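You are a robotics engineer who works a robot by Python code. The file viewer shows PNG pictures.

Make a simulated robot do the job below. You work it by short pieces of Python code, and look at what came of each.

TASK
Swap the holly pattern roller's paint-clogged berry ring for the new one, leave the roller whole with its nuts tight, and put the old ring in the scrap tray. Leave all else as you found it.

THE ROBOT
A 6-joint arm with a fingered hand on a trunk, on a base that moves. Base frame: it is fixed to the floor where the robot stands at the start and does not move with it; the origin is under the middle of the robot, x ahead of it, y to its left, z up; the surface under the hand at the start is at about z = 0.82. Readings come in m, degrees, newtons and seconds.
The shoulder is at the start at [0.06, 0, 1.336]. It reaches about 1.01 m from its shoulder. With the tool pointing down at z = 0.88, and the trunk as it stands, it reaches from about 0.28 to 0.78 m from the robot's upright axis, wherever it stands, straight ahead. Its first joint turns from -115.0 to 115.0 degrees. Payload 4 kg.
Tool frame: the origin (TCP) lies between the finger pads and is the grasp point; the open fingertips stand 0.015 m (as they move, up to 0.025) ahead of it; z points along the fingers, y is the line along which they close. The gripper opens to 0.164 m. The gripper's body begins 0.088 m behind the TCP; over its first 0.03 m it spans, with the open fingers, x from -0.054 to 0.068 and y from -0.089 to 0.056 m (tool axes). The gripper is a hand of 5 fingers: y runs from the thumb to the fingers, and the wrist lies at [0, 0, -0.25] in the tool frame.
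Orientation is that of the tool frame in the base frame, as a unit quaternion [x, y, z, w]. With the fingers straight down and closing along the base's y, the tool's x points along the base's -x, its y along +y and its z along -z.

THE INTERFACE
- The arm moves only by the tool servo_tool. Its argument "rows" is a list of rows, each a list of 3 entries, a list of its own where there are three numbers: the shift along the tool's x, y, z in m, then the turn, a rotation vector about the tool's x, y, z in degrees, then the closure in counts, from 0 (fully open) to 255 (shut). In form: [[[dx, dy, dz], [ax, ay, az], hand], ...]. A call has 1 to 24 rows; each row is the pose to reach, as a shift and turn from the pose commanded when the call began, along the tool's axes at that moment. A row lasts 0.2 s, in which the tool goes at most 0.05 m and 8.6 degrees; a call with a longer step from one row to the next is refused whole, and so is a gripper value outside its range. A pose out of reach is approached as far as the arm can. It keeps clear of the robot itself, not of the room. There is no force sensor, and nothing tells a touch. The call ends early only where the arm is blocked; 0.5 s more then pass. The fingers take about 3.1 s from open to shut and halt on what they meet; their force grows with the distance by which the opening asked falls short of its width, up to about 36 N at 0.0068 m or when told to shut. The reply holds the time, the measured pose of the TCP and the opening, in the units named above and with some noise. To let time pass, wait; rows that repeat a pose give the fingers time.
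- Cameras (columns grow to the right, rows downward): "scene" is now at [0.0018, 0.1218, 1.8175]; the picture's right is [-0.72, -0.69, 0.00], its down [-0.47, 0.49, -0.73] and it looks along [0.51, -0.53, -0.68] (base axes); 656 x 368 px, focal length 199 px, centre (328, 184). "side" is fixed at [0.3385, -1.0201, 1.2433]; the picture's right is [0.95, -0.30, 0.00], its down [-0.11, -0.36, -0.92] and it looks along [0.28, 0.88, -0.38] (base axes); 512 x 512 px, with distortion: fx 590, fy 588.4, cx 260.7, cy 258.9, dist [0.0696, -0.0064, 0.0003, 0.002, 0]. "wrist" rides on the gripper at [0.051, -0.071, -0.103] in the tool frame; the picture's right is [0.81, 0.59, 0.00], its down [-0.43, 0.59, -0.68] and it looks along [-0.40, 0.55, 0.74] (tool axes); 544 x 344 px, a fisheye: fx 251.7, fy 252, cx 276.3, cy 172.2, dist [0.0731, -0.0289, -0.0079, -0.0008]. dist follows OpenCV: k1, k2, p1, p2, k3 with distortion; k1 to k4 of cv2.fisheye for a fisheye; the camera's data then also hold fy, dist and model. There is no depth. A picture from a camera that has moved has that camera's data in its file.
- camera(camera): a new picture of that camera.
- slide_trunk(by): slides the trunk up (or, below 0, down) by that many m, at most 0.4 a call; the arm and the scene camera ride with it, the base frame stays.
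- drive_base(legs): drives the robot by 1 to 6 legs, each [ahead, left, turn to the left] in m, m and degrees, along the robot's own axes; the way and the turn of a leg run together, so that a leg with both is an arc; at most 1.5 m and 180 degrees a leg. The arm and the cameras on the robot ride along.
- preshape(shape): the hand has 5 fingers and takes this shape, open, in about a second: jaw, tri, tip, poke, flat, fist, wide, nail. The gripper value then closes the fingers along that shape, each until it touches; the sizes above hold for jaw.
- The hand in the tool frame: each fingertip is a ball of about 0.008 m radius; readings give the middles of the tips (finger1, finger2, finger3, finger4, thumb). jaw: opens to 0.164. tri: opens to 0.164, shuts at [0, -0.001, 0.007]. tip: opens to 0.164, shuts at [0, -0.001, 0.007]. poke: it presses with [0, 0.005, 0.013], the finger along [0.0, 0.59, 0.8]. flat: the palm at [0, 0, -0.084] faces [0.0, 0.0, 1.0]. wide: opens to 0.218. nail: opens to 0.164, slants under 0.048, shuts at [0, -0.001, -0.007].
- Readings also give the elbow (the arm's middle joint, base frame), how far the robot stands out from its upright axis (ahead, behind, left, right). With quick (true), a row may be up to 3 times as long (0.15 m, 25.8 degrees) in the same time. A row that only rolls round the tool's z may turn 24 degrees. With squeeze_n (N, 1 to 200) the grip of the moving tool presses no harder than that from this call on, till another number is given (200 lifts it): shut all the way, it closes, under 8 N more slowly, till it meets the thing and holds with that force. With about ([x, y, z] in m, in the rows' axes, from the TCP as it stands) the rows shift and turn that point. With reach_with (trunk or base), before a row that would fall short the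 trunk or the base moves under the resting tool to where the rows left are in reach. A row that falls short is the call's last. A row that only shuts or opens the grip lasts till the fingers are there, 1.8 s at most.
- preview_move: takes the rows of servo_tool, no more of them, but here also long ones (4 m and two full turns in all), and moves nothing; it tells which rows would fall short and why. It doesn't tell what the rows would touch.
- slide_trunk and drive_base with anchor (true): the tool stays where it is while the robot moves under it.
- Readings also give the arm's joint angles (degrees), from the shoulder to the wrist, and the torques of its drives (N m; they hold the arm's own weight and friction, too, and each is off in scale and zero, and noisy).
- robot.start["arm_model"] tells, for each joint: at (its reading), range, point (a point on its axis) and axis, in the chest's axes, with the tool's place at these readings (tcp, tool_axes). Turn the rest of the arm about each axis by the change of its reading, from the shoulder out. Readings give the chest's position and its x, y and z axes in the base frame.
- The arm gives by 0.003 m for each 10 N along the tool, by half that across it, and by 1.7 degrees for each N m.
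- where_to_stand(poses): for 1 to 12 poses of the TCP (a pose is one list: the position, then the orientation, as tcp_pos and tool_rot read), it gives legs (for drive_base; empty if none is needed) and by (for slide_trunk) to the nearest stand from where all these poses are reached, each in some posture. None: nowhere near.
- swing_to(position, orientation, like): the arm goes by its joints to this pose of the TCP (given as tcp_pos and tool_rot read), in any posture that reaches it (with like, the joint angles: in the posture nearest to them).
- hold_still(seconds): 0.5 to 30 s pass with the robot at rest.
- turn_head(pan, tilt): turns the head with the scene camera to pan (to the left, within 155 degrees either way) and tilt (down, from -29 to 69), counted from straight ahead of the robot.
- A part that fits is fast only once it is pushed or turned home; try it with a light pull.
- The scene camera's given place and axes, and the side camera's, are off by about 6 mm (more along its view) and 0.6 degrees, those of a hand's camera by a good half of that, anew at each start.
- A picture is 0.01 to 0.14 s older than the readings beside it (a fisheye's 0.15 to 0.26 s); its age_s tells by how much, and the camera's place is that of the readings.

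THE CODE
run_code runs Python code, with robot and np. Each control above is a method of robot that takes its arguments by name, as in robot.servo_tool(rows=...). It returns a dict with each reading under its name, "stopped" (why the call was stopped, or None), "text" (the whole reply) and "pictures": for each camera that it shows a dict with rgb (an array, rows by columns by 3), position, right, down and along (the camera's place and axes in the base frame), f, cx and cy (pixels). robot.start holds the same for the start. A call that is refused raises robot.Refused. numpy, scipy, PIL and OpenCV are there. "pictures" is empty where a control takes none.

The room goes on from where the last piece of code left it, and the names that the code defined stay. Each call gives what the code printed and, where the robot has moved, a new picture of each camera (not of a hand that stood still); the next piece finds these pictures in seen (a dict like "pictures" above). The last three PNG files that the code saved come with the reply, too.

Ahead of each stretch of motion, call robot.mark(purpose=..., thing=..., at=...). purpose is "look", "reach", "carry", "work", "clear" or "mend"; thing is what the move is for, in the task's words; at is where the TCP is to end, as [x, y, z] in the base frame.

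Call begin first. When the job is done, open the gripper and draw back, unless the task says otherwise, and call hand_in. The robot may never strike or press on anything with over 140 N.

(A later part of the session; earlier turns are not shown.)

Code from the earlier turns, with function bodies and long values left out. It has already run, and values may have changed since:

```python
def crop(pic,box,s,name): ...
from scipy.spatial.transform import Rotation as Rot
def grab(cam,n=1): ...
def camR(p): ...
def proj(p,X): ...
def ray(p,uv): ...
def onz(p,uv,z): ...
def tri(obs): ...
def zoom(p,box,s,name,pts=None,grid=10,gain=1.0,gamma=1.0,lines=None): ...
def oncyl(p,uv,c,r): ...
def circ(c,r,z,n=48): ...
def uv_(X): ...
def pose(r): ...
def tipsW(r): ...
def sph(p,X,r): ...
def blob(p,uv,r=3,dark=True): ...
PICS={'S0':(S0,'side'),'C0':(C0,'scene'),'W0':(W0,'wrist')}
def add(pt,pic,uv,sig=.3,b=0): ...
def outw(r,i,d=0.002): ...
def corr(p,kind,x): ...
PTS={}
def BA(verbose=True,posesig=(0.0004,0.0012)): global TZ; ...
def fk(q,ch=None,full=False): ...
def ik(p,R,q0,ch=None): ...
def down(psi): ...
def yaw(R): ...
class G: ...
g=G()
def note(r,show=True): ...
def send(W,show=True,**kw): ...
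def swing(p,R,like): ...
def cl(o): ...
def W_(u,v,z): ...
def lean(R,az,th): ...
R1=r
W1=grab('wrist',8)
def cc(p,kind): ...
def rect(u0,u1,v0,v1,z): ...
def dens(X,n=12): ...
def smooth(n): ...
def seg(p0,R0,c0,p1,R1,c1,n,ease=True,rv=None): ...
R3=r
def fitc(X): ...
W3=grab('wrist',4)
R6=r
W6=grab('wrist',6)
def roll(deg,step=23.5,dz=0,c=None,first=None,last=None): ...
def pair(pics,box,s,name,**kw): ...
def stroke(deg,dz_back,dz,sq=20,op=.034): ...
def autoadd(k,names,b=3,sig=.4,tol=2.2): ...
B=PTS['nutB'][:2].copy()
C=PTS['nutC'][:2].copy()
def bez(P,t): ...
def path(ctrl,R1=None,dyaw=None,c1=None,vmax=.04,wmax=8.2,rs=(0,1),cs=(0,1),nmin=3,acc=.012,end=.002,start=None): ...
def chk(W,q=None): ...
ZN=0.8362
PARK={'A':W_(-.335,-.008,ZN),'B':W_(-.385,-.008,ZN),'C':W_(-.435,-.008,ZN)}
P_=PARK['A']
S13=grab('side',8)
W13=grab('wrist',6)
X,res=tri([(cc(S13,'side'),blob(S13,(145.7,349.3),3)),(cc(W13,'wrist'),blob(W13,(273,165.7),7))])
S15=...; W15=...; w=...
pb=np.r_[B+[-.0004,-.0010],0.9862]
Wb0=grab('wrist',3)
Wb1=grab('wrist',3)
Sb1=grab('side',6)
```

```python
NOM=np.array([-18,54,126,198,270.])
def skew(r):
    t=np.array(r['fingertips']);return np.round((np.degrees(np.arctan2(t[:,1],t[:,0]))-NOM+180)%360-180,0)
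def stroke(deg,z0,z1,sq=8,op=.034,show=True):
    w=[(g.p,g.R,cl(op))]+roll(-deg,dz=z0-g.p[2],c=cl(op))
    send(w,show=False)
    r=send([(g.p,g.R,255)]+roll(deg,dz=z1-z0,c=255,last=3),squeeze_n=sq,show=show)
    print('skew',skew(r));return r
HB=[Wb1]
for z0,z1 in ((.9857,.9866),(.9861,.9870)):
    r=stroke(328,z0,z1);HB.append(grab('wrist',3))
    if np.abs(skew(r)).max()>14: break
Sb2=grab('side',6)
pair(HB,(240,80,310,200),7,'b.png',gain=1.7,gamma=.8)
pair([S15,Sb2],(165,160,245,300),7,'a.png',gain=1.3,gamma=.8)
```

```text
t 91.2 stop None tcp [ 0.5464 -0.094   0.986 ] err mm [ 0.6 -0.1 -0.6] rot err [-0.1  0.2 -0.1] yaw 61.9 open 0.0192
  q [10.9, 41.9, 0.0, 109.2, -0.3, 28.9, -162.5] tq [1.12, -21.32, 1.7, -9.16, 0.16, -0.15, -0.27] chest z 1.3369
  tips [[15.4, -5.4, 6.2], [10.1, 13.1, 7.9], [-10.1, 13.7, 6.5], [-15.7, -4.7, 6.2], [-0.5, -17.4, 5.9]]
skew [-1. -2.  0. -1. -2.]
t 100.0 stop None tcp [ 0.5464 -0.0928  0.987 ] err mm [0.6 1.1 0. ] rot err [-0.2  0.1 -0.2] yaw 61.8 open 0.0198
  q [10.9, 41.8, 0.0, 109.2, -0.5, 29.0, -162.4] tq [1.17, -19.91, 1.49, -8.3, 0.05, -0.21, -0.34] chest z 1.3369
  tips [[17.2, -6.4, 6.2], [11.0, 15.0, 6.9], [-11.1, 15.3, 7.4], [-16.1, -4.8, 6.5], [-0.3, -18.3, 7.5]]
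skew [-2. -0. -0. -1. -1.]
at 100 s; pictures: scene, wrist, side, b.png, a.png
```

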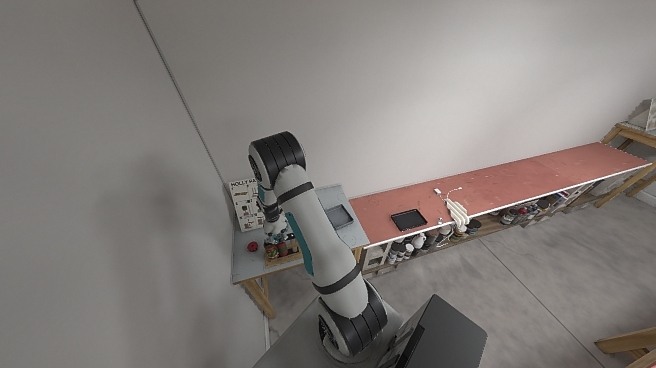

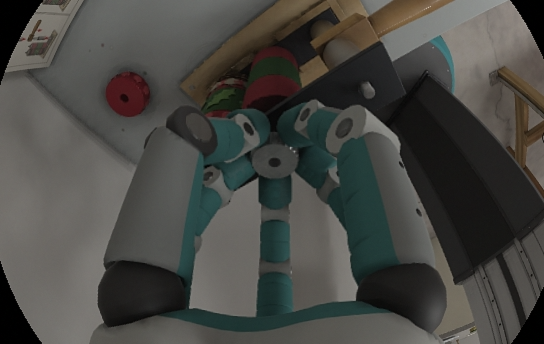

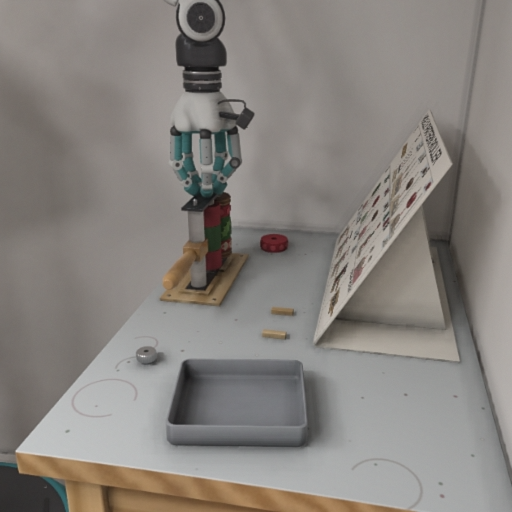

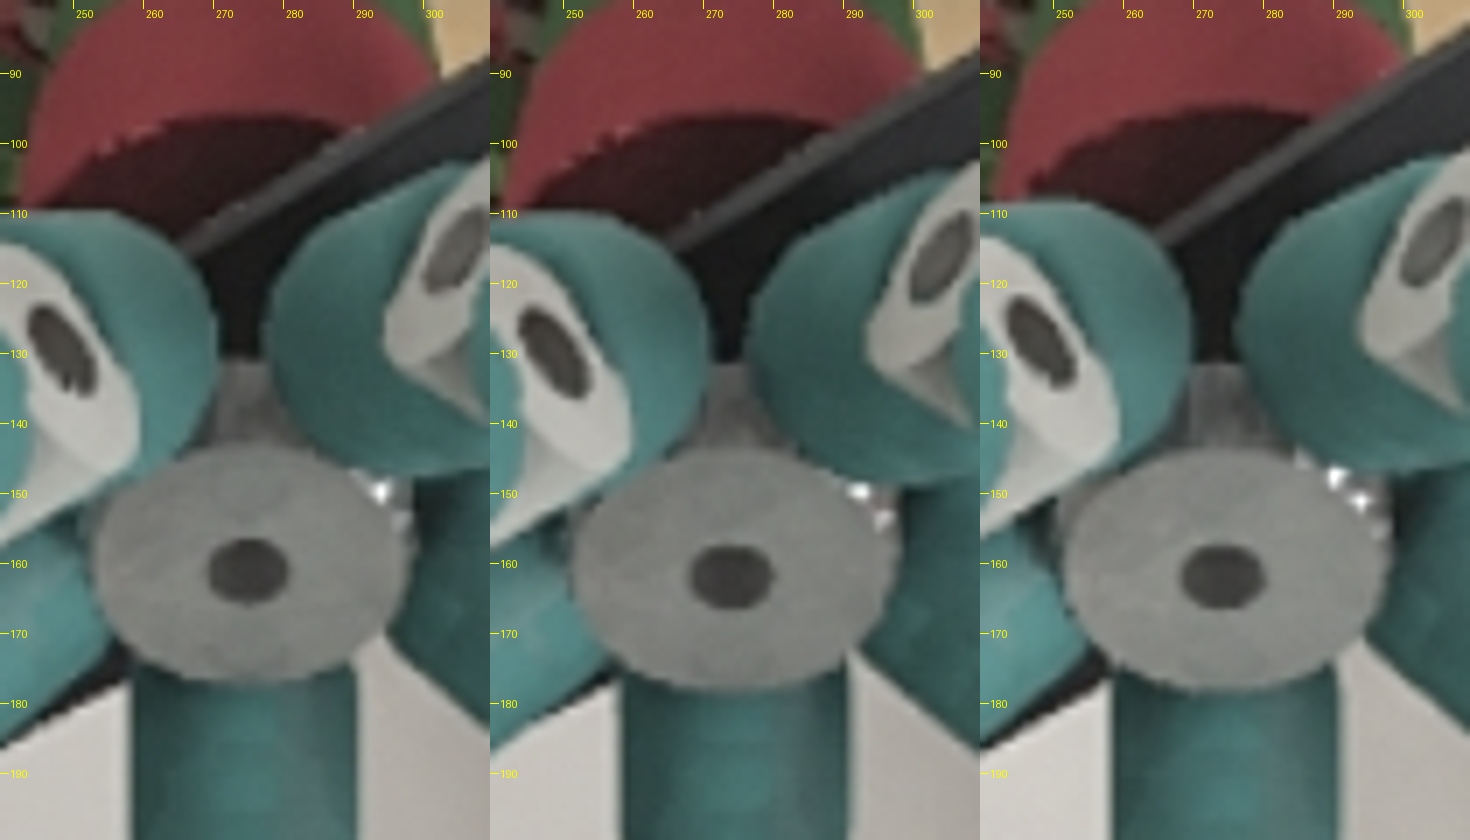

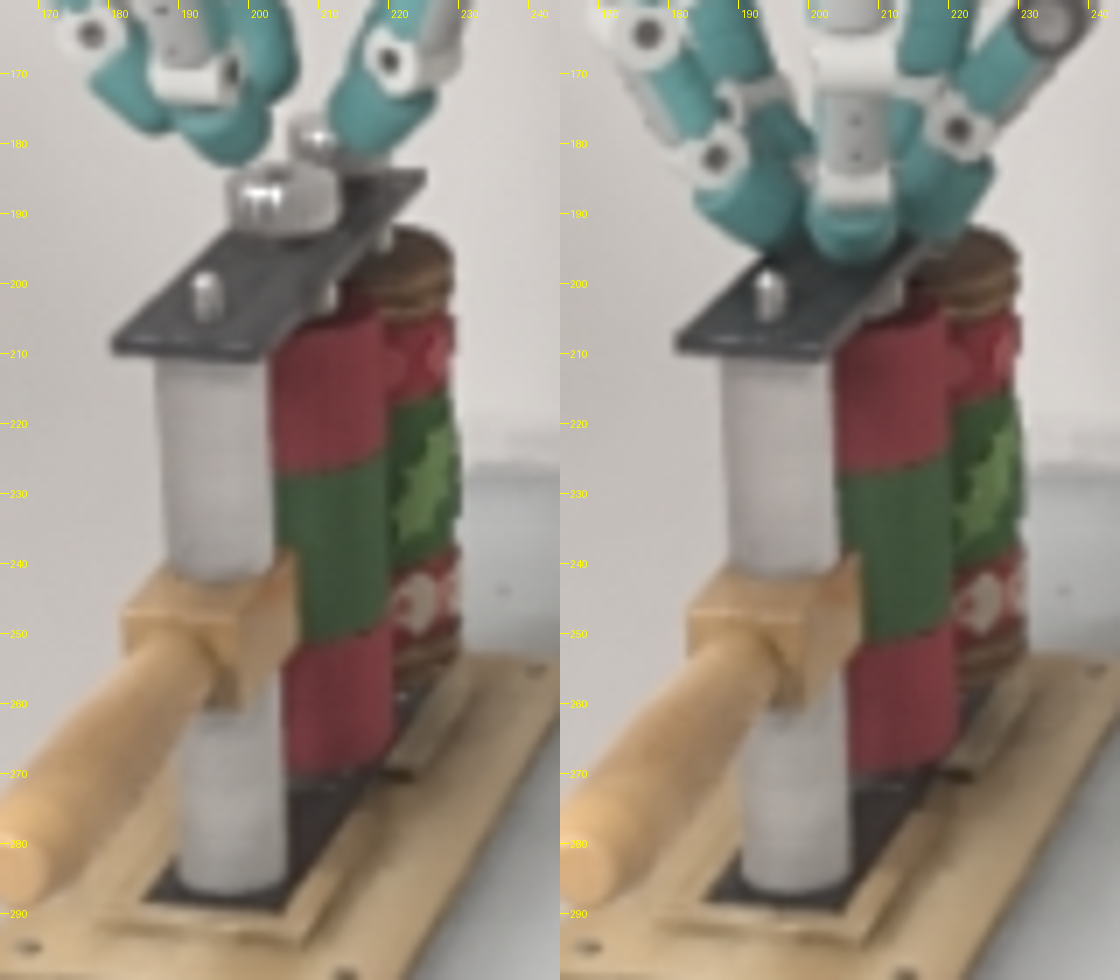

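```python
send([(g.p,g.R,cl(.034))]+roll(-328,dz=.9864-g.p[2],c=cl(.034)),show=False)
w=[(g.p,g.R,255)]+roll(330,dz=.0010,c=255)
w+=[(w[-1][0]+[0,0,z],w[-1][1],255) for z in (.0015,.003)]
r=send(w,squeeze_n=8);print(skew(r))
HB.append(grab('wrist',3));Sb3=grab('side',6)
pair(HB[-2:],(240,80,310,200),7,'b.png',gain=1.7,gamma=.8)
pair([Sb2,Sb3],(165,160,245,300),7,'a.png',gain=1.3,gamma=.8)
```

```text
t 109.5 stop None tcp [ 0.5462 -0.0941  0.9874] err mm [ 0.4 -0.2 -3. ] rot err [ 0.  -0.  -0.1] yaw 63.9 open 0.0204
  q [11.0, 41.6, 0.0, 109.6, -0.1, 28.7, -164.9] tq [0.44, -23.94, 1.36, -9.55, 0.18, -0.05, -0.33] chest z 1.3368
  tips [[15.9, -4.9, 5.7], [10.6, 13.6, 6.3], [-10.1, 14.2, 6.2], [-16.1, -4.9, 5.9], [0.5, -17.2, 5.9]]
[ 1. -2. -1. -1.  2.]
at 110 s; pictures: scene, wrist, side, b.png, a.png
```

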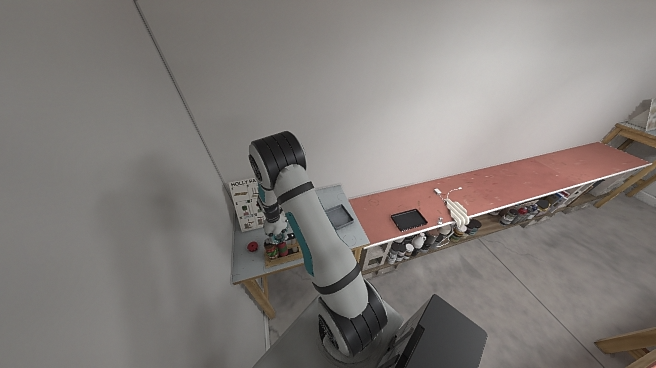

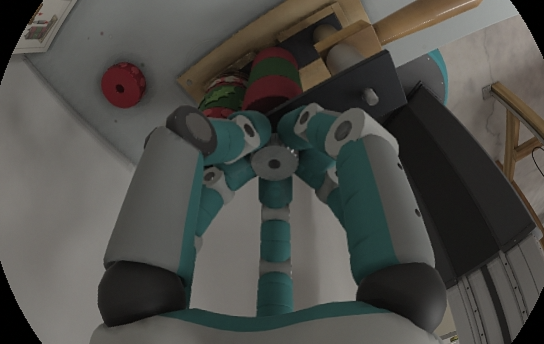

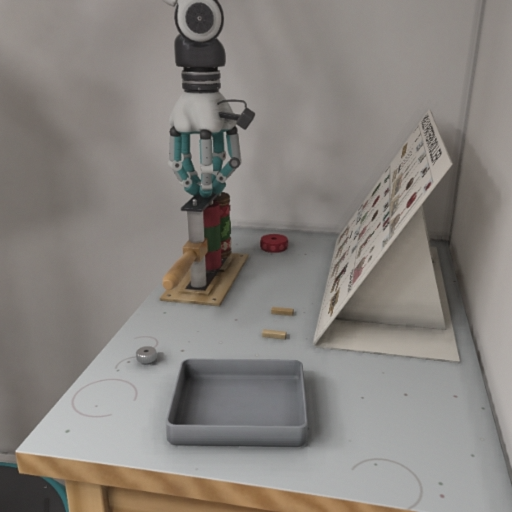

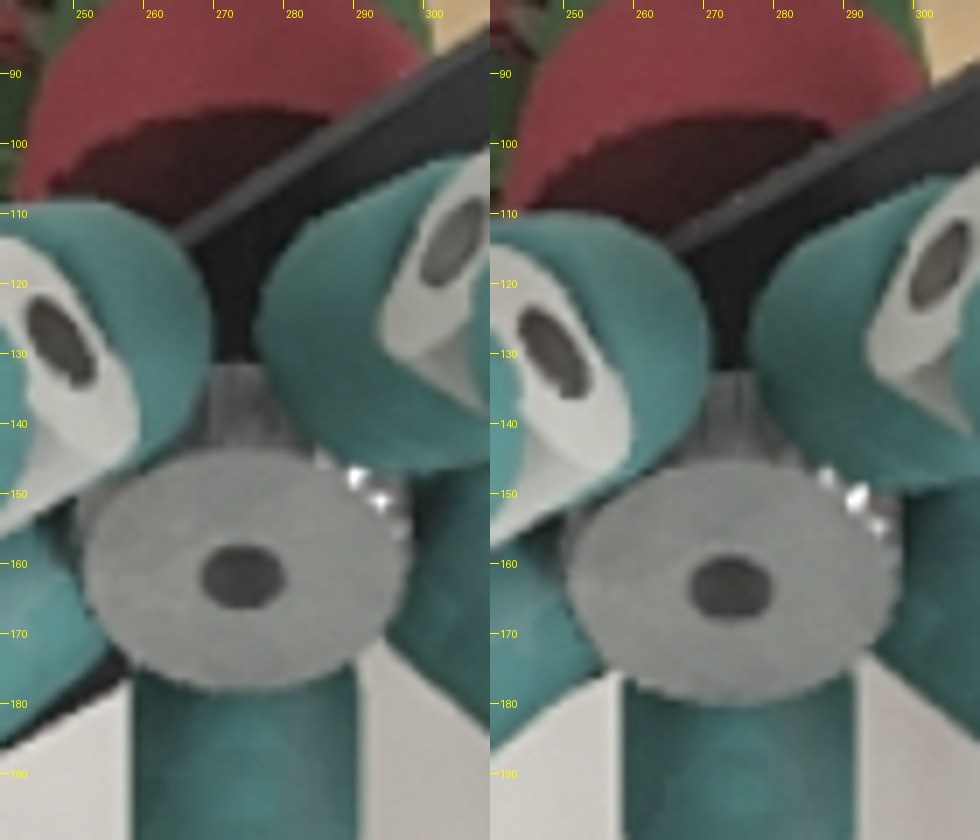

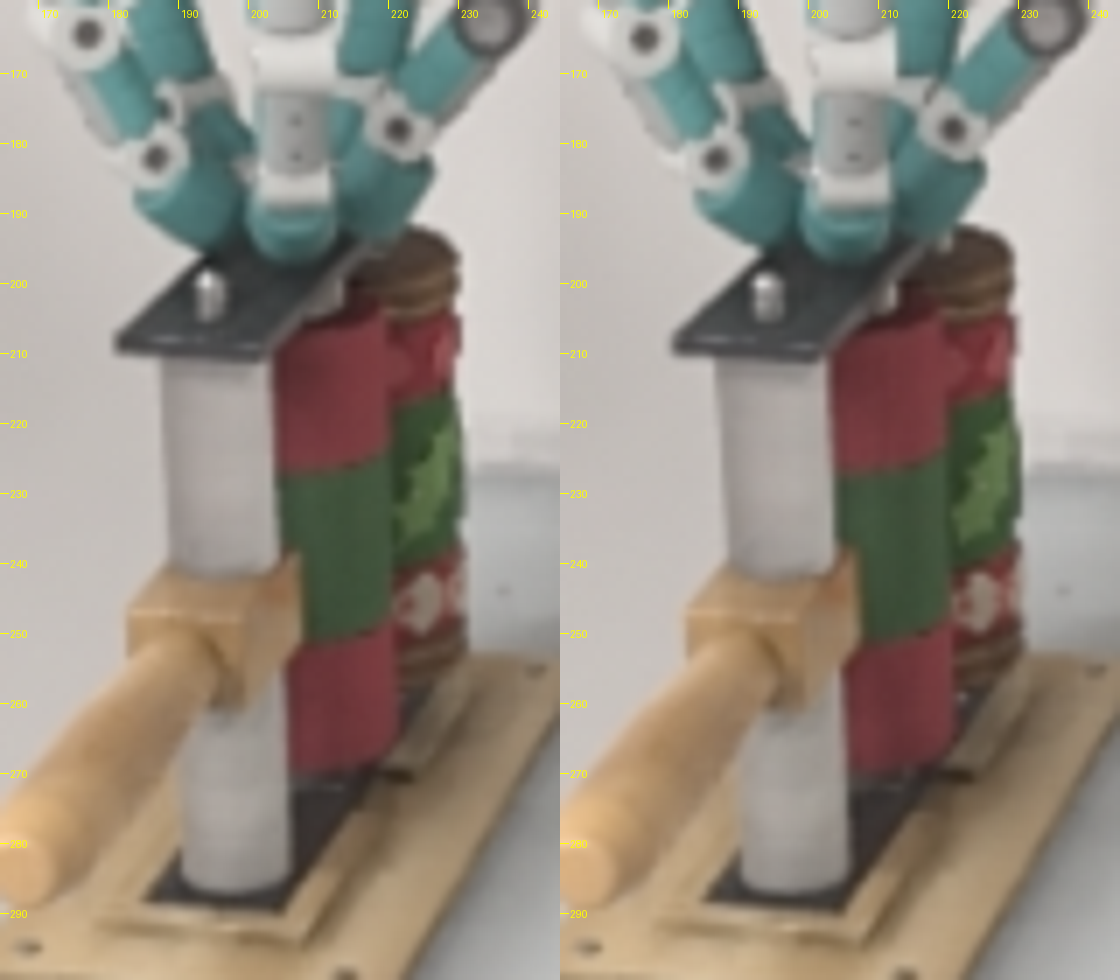

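```python
def laststroke(deg,z0,sq=8):
    p=np.r_[g.p[:2],min(g.p[2],z0+.001)]
    send([(p,g.R,255),(p,g.R,cl(.034))] if g.p[2]>z0+.002 else [(g.p,g.R,cl(.034))],show=False) if False else None
    g_p=g.p.copy();w=[(p,g.R,cl(.034)),(p,g.R,cl(.034))] if g.p[2]>z0+.002 else [(g.p,g.R,cl(.034))]
    rb=roll(-deg,c=cl(.034));n=len(rb)
    w+=[(np.r_[p[:2],p[2]+(z0-p[2])*(i+1)/n],x[1],x[2]) for i,x in enumerate(rb)]
    send(w,show=False)
    w=[(g.p,g.R,255)]+roll(deg,dz=deg/360*.001+.0003,c=255)
    w+=[(w[-1][0]+[0,0,z],w[-1][1],255) for z in (.0015,.003)]
    r=send(w,squeeze_n=sq);print(skew(r));return r
r=laststroke(230,.9867)
HB.append(grab('wrist',3));Sb4=grab('side',6)
pair(HB[-2:],(240,80,310,200),7,'b.png',gain=1.7,gamma=.8)
pair([Sb3,Sb4],(165,160,245,300),7,'a.png',gain=1.3,gamma=.8)
```

```text
t 116.4 stop None tcp [ 0.5461 -0.0929  0.9906] err mm [ 0.3  1.  -0. ] rot err [-0.1 -0.1 -0.1] yaw 63.9 open 0.0221
  q [10.9, 41.3, 0.0, 109.6, -0.2, 29.1, -164.7] tq [0.6, -19.81, 2.1, -7.84, 0.23, 0.12, -0.38] chest z 1.3369
  tips [[17.1, -5.9, 6.4], [11.5, 15.0, 7.4], [-9.7, 14.2, 7.1], [-17.7, -6.5, 7.7], [-0.1, -18.9, 6.5]]
[-1. -1. -2.  2. -0.]
at 116 s; pictures: scene, wrist, side, b.png, a.png
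```

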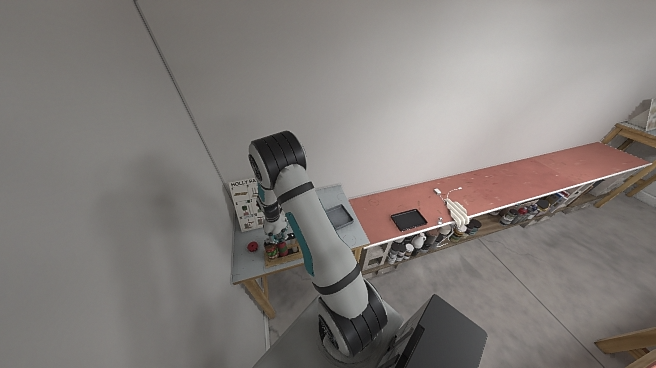

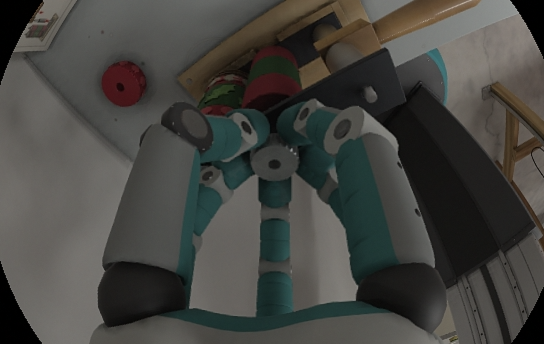

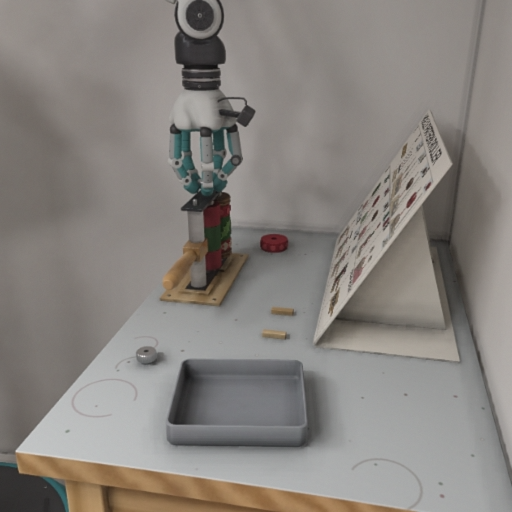

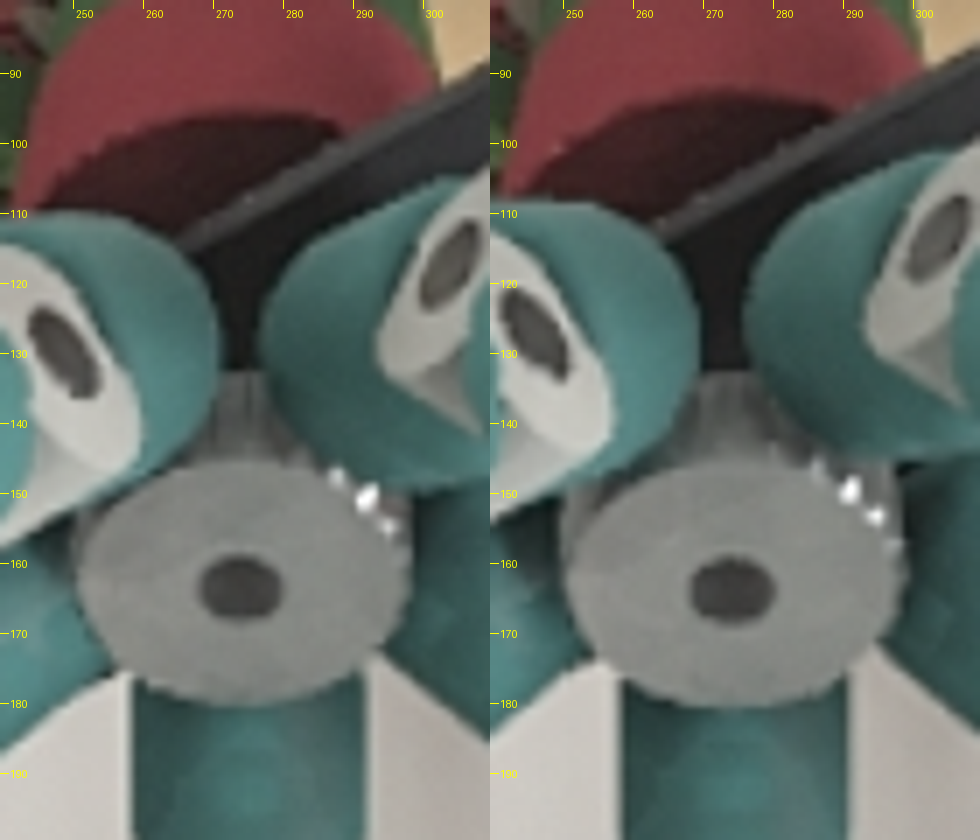

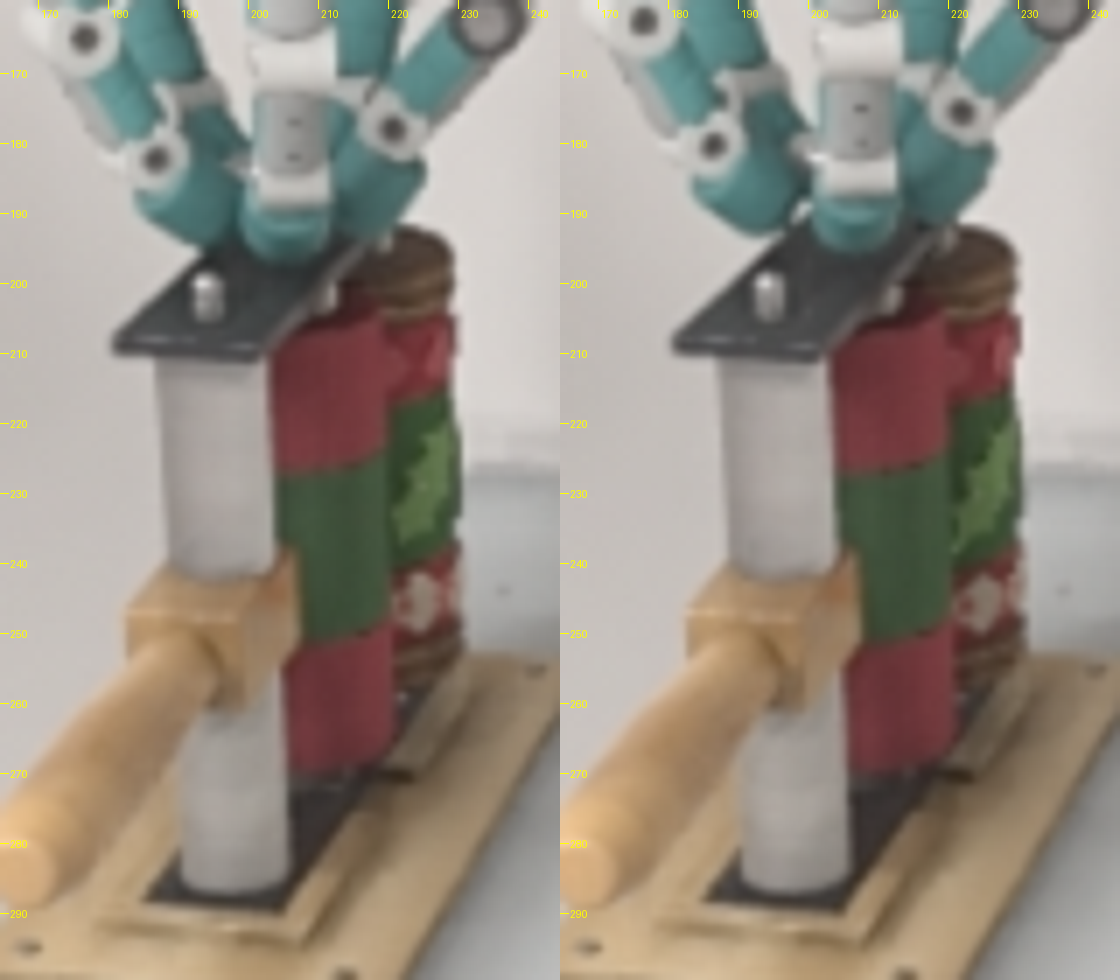

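```python
def park_nut(k,name,dyaw=-110):
    P_=PARK[k];robot.mark(purpose='carry',thing=name,at=list(map(float,P_)))
    u0=uv_(g.p)[0]
    w=path([g.p+[0,0,.012]],acc=.006)[:-1]
    p0=g.p.copy()
    w=[(p0+[0,0,z],g.R,255) for z in (.003,.009)]
    w+=path([p0+[0,0,.09],W_(u0-.08,0,1.06),W_(-.3,0,1.04),P_+[0,0,.2],P_+[0,0,.1],P_],dyaw=dyaw,rs=(.05,.87),start=w[-1])
    print([np.round(np.r_[uv_(x[0]),x[0][2]],3).tolist() for x in w]);chk(w)
    r=send(w);return r
r=park_nut('B','middle nut')
Wp=grab('wrist',3);print(blob(Wp,(274,164),7))
robot.mark(purpose='clear',thing='middle nut',at=list(map(float,g.p+[0,0,.03])))
r=send([(g.p,g.R,cl(.036))],show=False)
WpB=grab('wrist',3);RpB=r
robot.mark(purpose='reach',thing='third nut',at=[float(C[0]),float(C[1]),0.987])
pC=np.r_[C+[-.0004,-.001],1.012]
w=path([g.p+[0,0,.12],g.p+[0,0,.26],W_(-.12,0,1.07),pC+[0,0,.05],pC],dyaw=-203,rs=(.02,.98),wmax=8.55,c1=cl(.035));chk(w)
r=send(w)
W16=grab('wrist',6);S16=grab('side',6)
zoom(S16,(80,150,260,400),5,'a.png',gain=1.2)
zoom(W16,(140,0,420,260),4,'b.png',gain=1.5,gamma=.8,pts=proj(cc(W16,'wrist'),list(PTS.values())))
print(blob(W16,(274,133),6),proj(cc(W16,'wrist'),PTS['nutC']))
```

```text
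[[-0.053, 0.0, 0.994], [-0.053, 0.0, 1.0], [-0.054, 0.0, 1.007], [-0.059, 0.0, 1.026], [-0.079, 0.0, 1.044], [-0.108, -0.0, 1.051], [-0.137, -0.0, 1.053], [-0.167, -0.001, 1.051], [-0.196, -0.001, 1.048], [-0.225, -0.002, 1.043], [-0.254, -0.002, 1.037], [-0.282, -0.003, 1.028], [-0.309, -0.004, 1.016], [-0.334, -0.005, 1.001], [-0.355, -0.006, 0.98], [-0.37, -0.007, 0.955], [-0.379, -0.008, 0.927], [-0.383, -0.008, 0.897], [-0.385, -0.008, 0.872], [-0.385, -0.008, 0.853], [-0.385, -0.008, 0.842], [-0.385, -0.008, 0.836]]
rows 22 q min [  11.   31.    0.   98.   -0.   18. -165.] max [ 50.  64.   0. 116.   0.  34. -94.] end [ 50.  64.   0.  98.  -0.  18. -94.]
t 121.2 stop None tcp [ 0.3781 -0.382   0.8361] err mm [-1.1 -1.2 -0.1] rot err [-0.1  0.2 -0.2] yaw -46.2 open 0.0219
  q [50.1, 63.5, 0.0, 98.3, -0.2, 18.1, -93.7] tq [-0.07, -20.12, 1.71, -6.69, 0.14, -0.08, -0.28] chest z 1.3352
  tips [[17.1, -5.9, 6.4], [11.5, 15.0, 7.4], [-11.7, 14.1, 7.5], [-17.7, -6.5, 7.7], [-0.1, -18.9, 6.5]]
(np.float64(273.7715854062957), np.float64(163.89203878722134))
rows 27 q min [  5.  30.   0.  99.  -0.  19. -94.] max [ 50.  62.   0. 116.   0.  35. 154.] end [  5.  40.   0. 106.   0.  33. 154.]
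t 130.4 stop None tcp [ 0.5721 -0.0479  1.0119] err mm [ 1.1  0.2 -0.1] rot err [0.  0.3 0.2] yaw 111.2 open 0.0355
  q [5.5, 40.4, 0.0, 106.4, 0.2, 33.4, 153.2] tq [1.26, -19.96, 1.86, -9.4, 0.25, -0.06, -0.42] chest z 1.3367
  tips [[22.5, -7.4, 7.0], [13.7, 20.5, 5.9], [-14.8, 21.0, 5.2], [-23.7, -8.5, 6.9], [-0.1, -25.1, 6.0]]
(np.float64(274.81411194604675), np.float64(131.58496470703486)) [[275.0568 134.3737]]
at 130 s; pictures: scene, wrist, side, a.png, b.png
```

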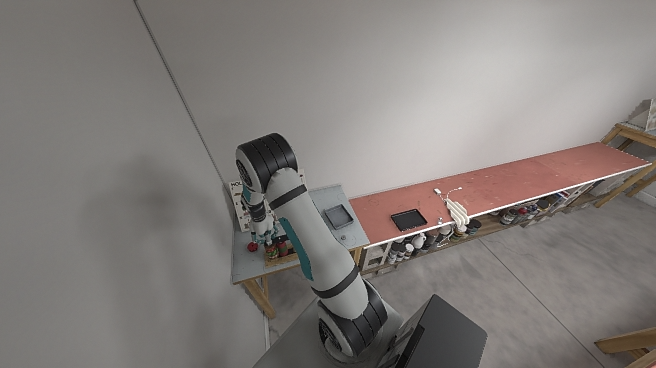

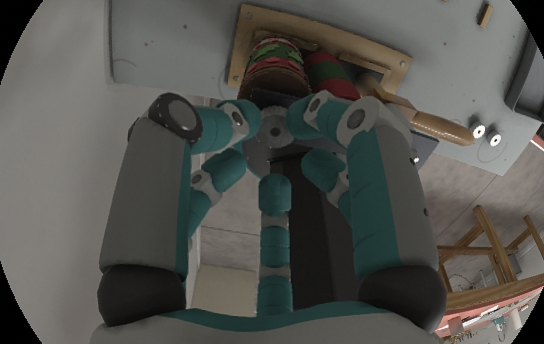

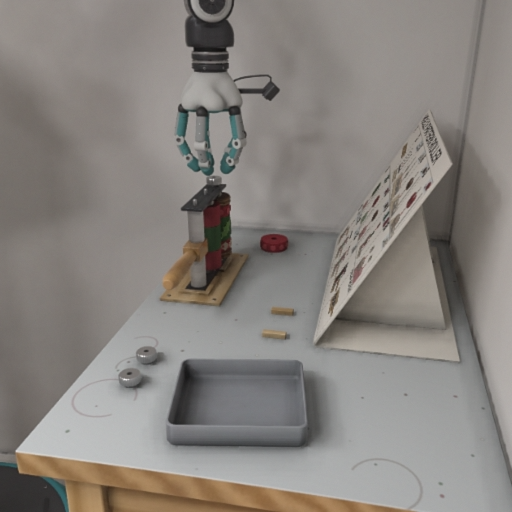

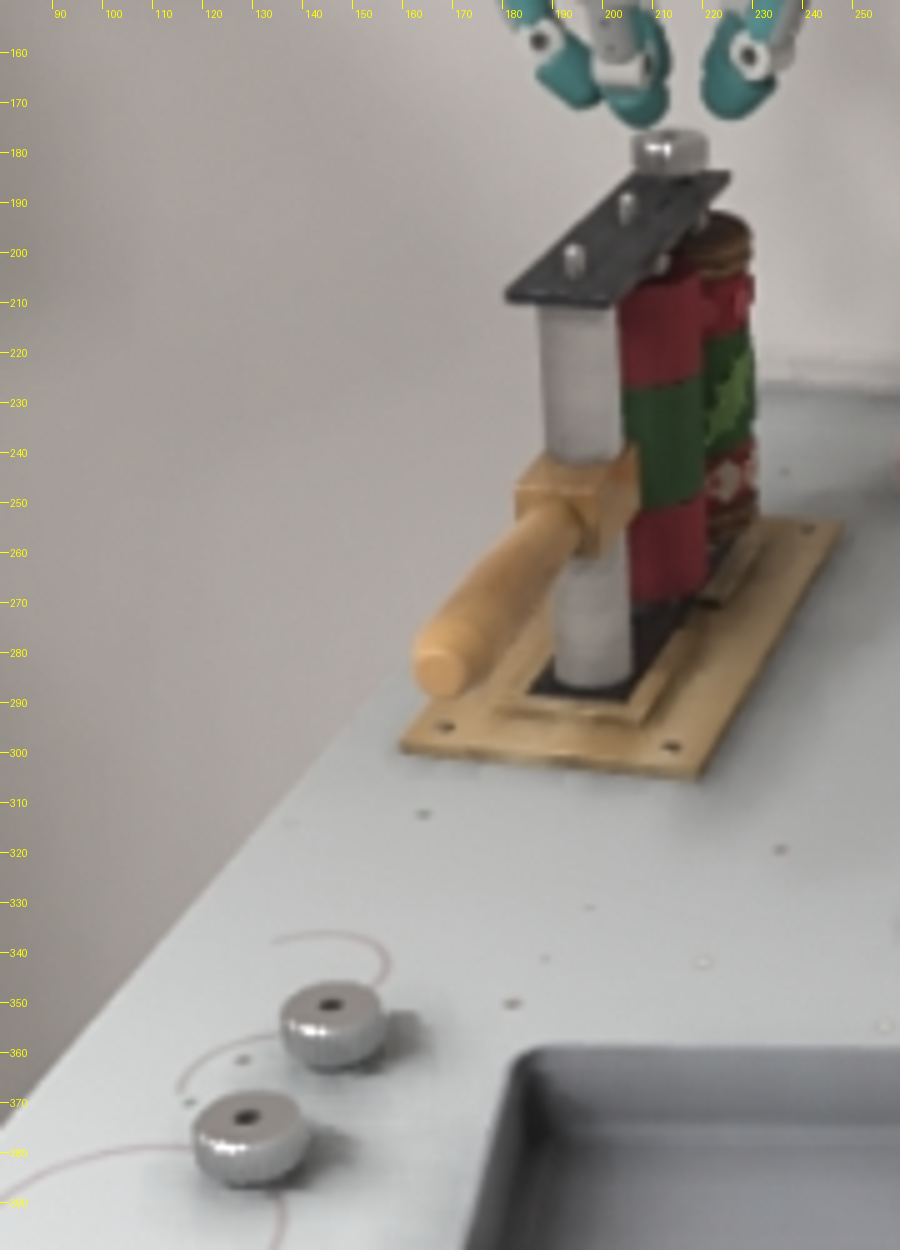

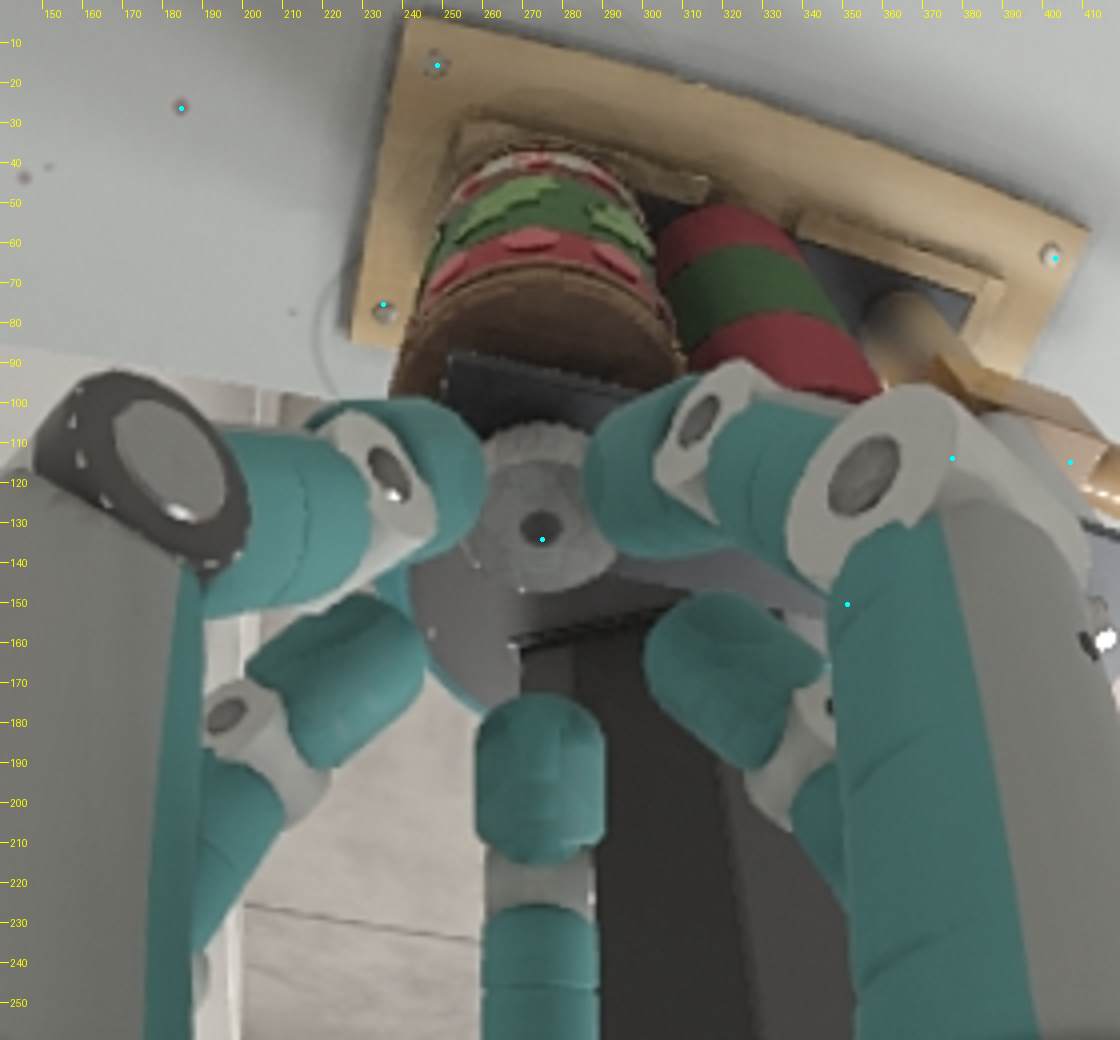

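```python
pc=np.r_[g.p[:2]+[.0006,-.0007],0.9862]
r=send(path([pc],vmax=.012)+[(pc,g.R,255)],squeeze_n=30)
Wc0=grab('wrist',3);print(blob(Wc0,(273,163),8),skew(r))
robot.mark(purpose='work',thing='third nut',at=list(map(float,g.p)))
r=send(roll(56,first=10,dz=.0001),show=False);print(skew(r))
r=send(roll(260,dz=.0007,last=3),squeeze_n=8)
HC=[grab('wrist',3)]
for z0,z1 in ((.9857,.9866),(.9861,.9870)):
    if np.abs(skew(r)).max()>14: break
    r=stroke(328,z0,z1);HC.append(grab('wrist',3))
Sc=grab('side',6)
pair(HC,(240,70,310,200),7,'b.png',gain=1.7,gamma=.8)
pair([S16,Sc],(165,160,245,300),7,'a.png',gain=1.3,gamma=.8)
```

```text
t 132.9 stop None tcp [ 0.5727 -0.0487  0.9848] err mm [ 1.1  0.1 -1.4] rot err [0.2 0.3 0.2] yaw 111.2 open 0.0216
  q [5.6, 43.9, 0.0, 105.3, 0.3, 31.0, 153.0] tq [0.75, -21.12, 1.84, -8.13, 0.17, 0.28, -0.35] chest z 1.3367
  tips [[15.4, -4.9, 6.1], [11.2, 14.3, 6.4], [-11.5, 15.1, 6.3], [-16.2, -6.1, 5.7], [-0.4, -16.1, 4.8]]
(np.float64(273.4093015226279), np.float64(163.03434561509965)) [ 0. -2.  1.  3. -1.]
[ 0. -5. -1.  3. -1.]
t 137.0 stop None tcp [ 0.571  -0.0491  0.9869] err mm [-0.6 -0.3 -0.1] rot err [-0.2 -0.1  0.4] yaw 67.4 open 0.0209
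  q [5.5, 43.5, 0.0, 105.7, -0.4, 30.6, -162.4] tq [-0.43, -21.29, 1.96, -7.79, 0.37, 0.05, -0.32] chest z 1.3363
  tips [[17.7, -5.1, 7.0], [10.8, 14.4, 7.2], [-11.5, 14.2, 7.3], [-16.8, -4.8, 6.6], [0.3, -18.5, 6.2]]
t 145.9 stop None tcp [ 0.5713 -0.0485  0.9859] err mm [-0.3  0.3 -0.7] rot err [-0.2  0.1 -0. ] yaw 67.0 open 0.0209
  q [5.5, 43.6, 0.0, 105.6, -0.4, 30.8, -162.2] tq [0.24, -21.93, 1.22, -8.17, 0.1, -0.23, -0.46] chest z 1.3363
  tips [[16.7, -6.5, 6.8], [11.4, 15.6, 7.5], [-11.4, 15.4, 7.2], [-17.7, -6.0, 6.9], [-0.1, -18.4, 6.4]]
skew [-3. -0.  1.  1. -0.]
t 154.9 stop None tcp [ 0.5719 -0.0502  0.9864] err mm [ 0.3 -1.4 -0.6] rot err [-0.2  0.1  0.3] yaw 67.3 open 0.0216
  q [5.5, 43.6, 0.0, 105.5, -0.2, 30.9, -162.7] tq [-0.45, -20.95, 1.72, -9.75, 0.37, -0.56, -0.43] chest z 1.3356
  tips [[17.6, -5.6, 6.1], [11.0, 13.5, 7.1], [-11.1, 15.4, 7.2], [-18.2, -6.1, 6.4], [-0.2, -18.6, 6.5]]
skew [ 0. -3. -0.  1. -1.]
at 155 s; pictures: scene, wrist, side, b.png, a.png
```

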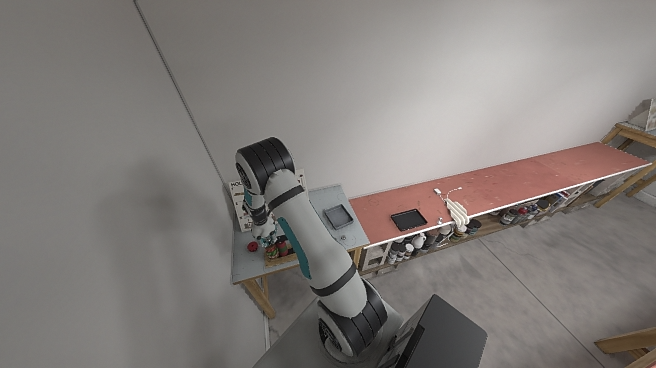

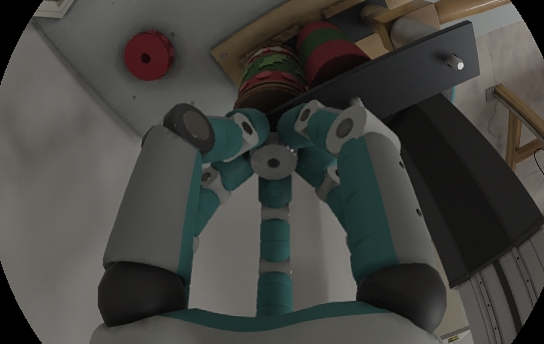

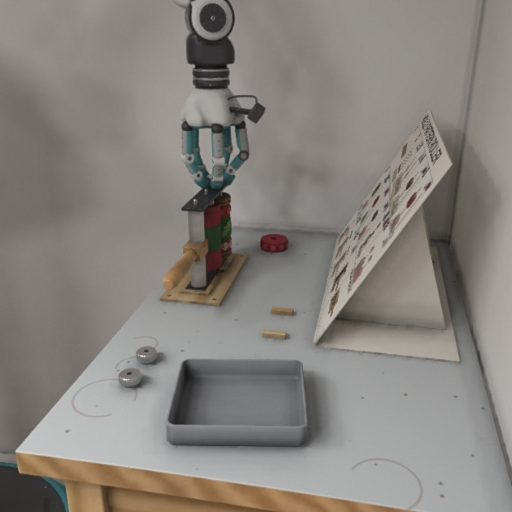

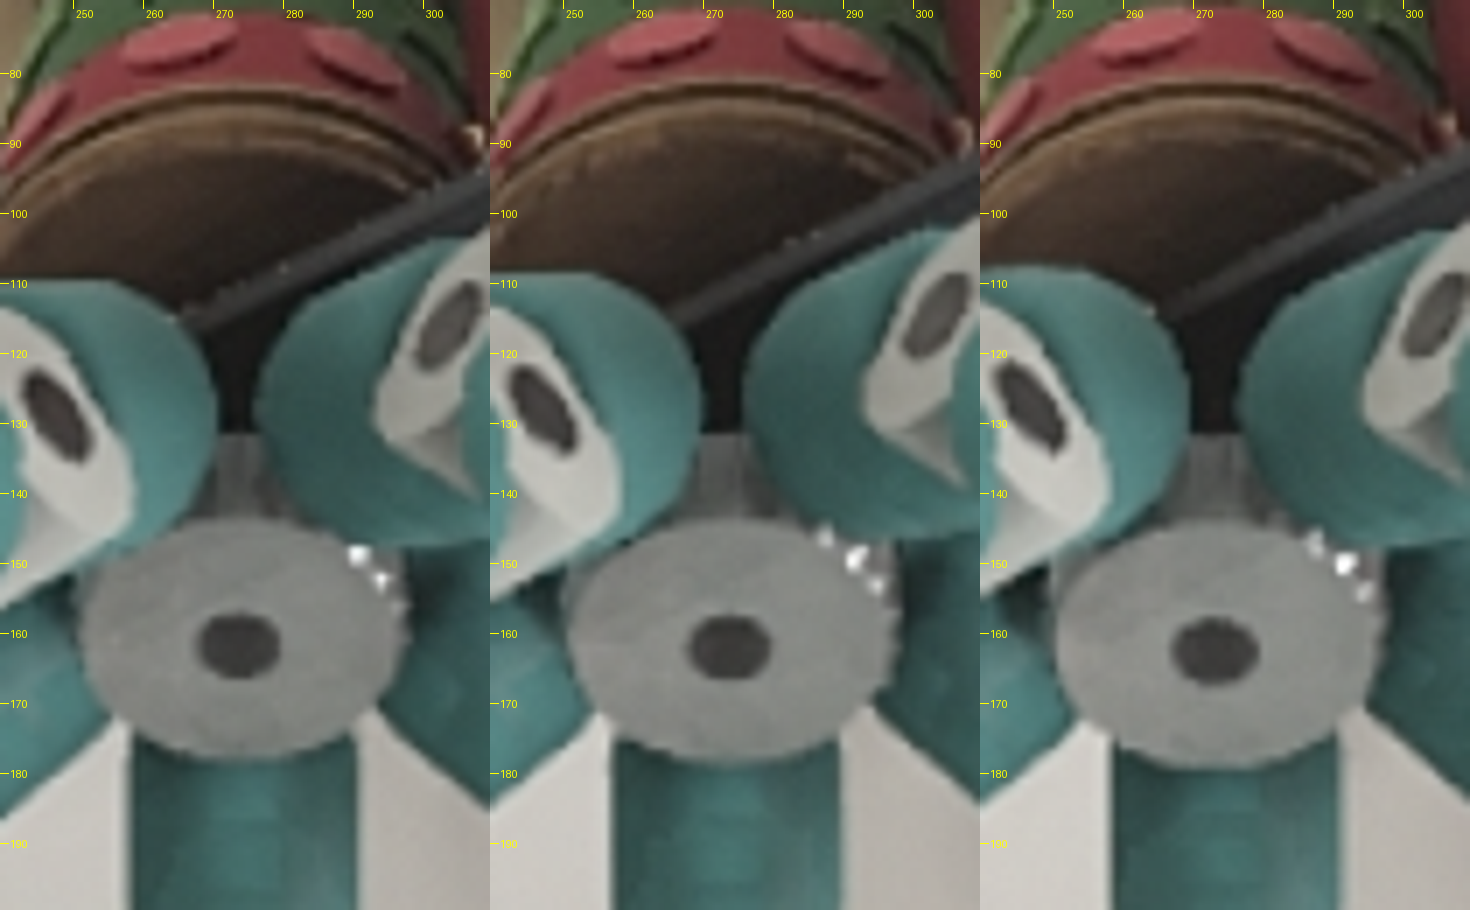

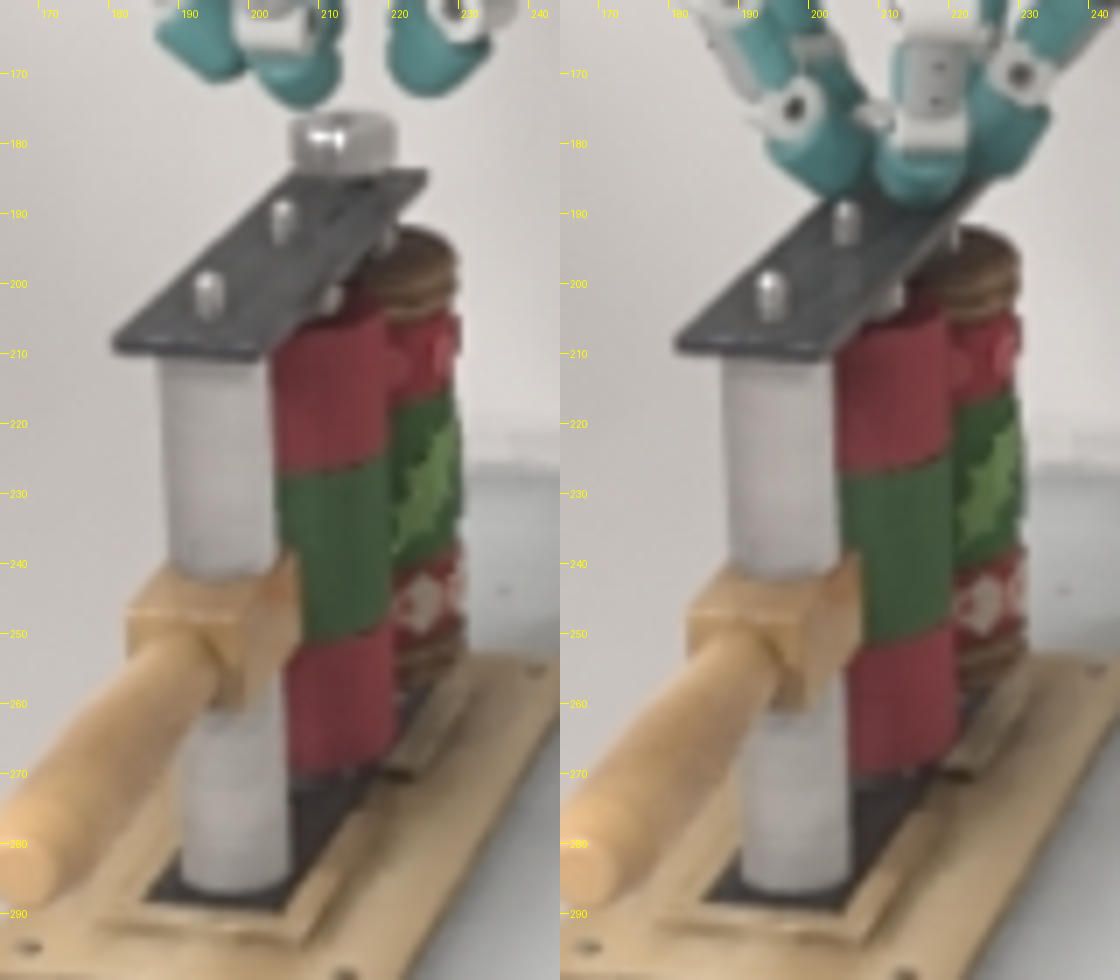

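```python
r=stroke(328,.9864,.9874);HC.append(grab('wrist',3))
if np.abs(skew(r)).max()<=14:
    r=laststroke(235,.9868);HC.append(grab('wrist',3))
Sc2=grab('side',6)
pair(HC[-3:],(240,70,310,200),7,'b.png',gain=1.7,gamma=.8)
pair([Sc,Sc2],(165,160,245,300),7,'a.png',gain=1.3,gamma=.8)
```

```text
t 163.5 stop None tcp [ 0.5727 -0.049   0.9877] err mm [ 1.1 -0.2  0.3] rot err [-0.1  0.1  0.2] yaw 67.2 open 0.0218
  q [5.5, 43.5, 0.0, 105.6, -0.1, 30.8, -162.6] tq [-0.5, -20.59, 1.75, -8.37, 0.25, 0.19, -0.36] chest z 1.3356
  tips [[17.3, -5.2, 6.9], [11.2, 15.2, 6.4], [-10.6, 14.8, 6.0], [-17.1, -6.1, 5.9], [0.7, -17.8, 5.5]]
skew [ 1. -0. -0.  2.  2.]
t 171.5 stop None tcp [ 0.5725 -0.0488  0.991 ] err mm [0.9 0.  0.2] rot err [-0.2  0.  -0. ] yaw 67.0 open 0.0219
  q [5.5, 43.2, 0.0, 105.5, -0.3, 31.2, -162.2] tq [0.99, -20.52, 1.67, -9.07, 0.26, 0.15, -0.32] chest z 1.3356
  tips [[14.2, -4.8, 6.0], [9.1, 11.9, 4.3], [-8.9, 12.4, 5.0], [-14.4, -5.5, 4.8], [0.2, -15.5, 4.9]]
[-1. -1. -0.  3.  1.]
at 171 s; pictures: scene, wrist, side, b.png, a.png
```

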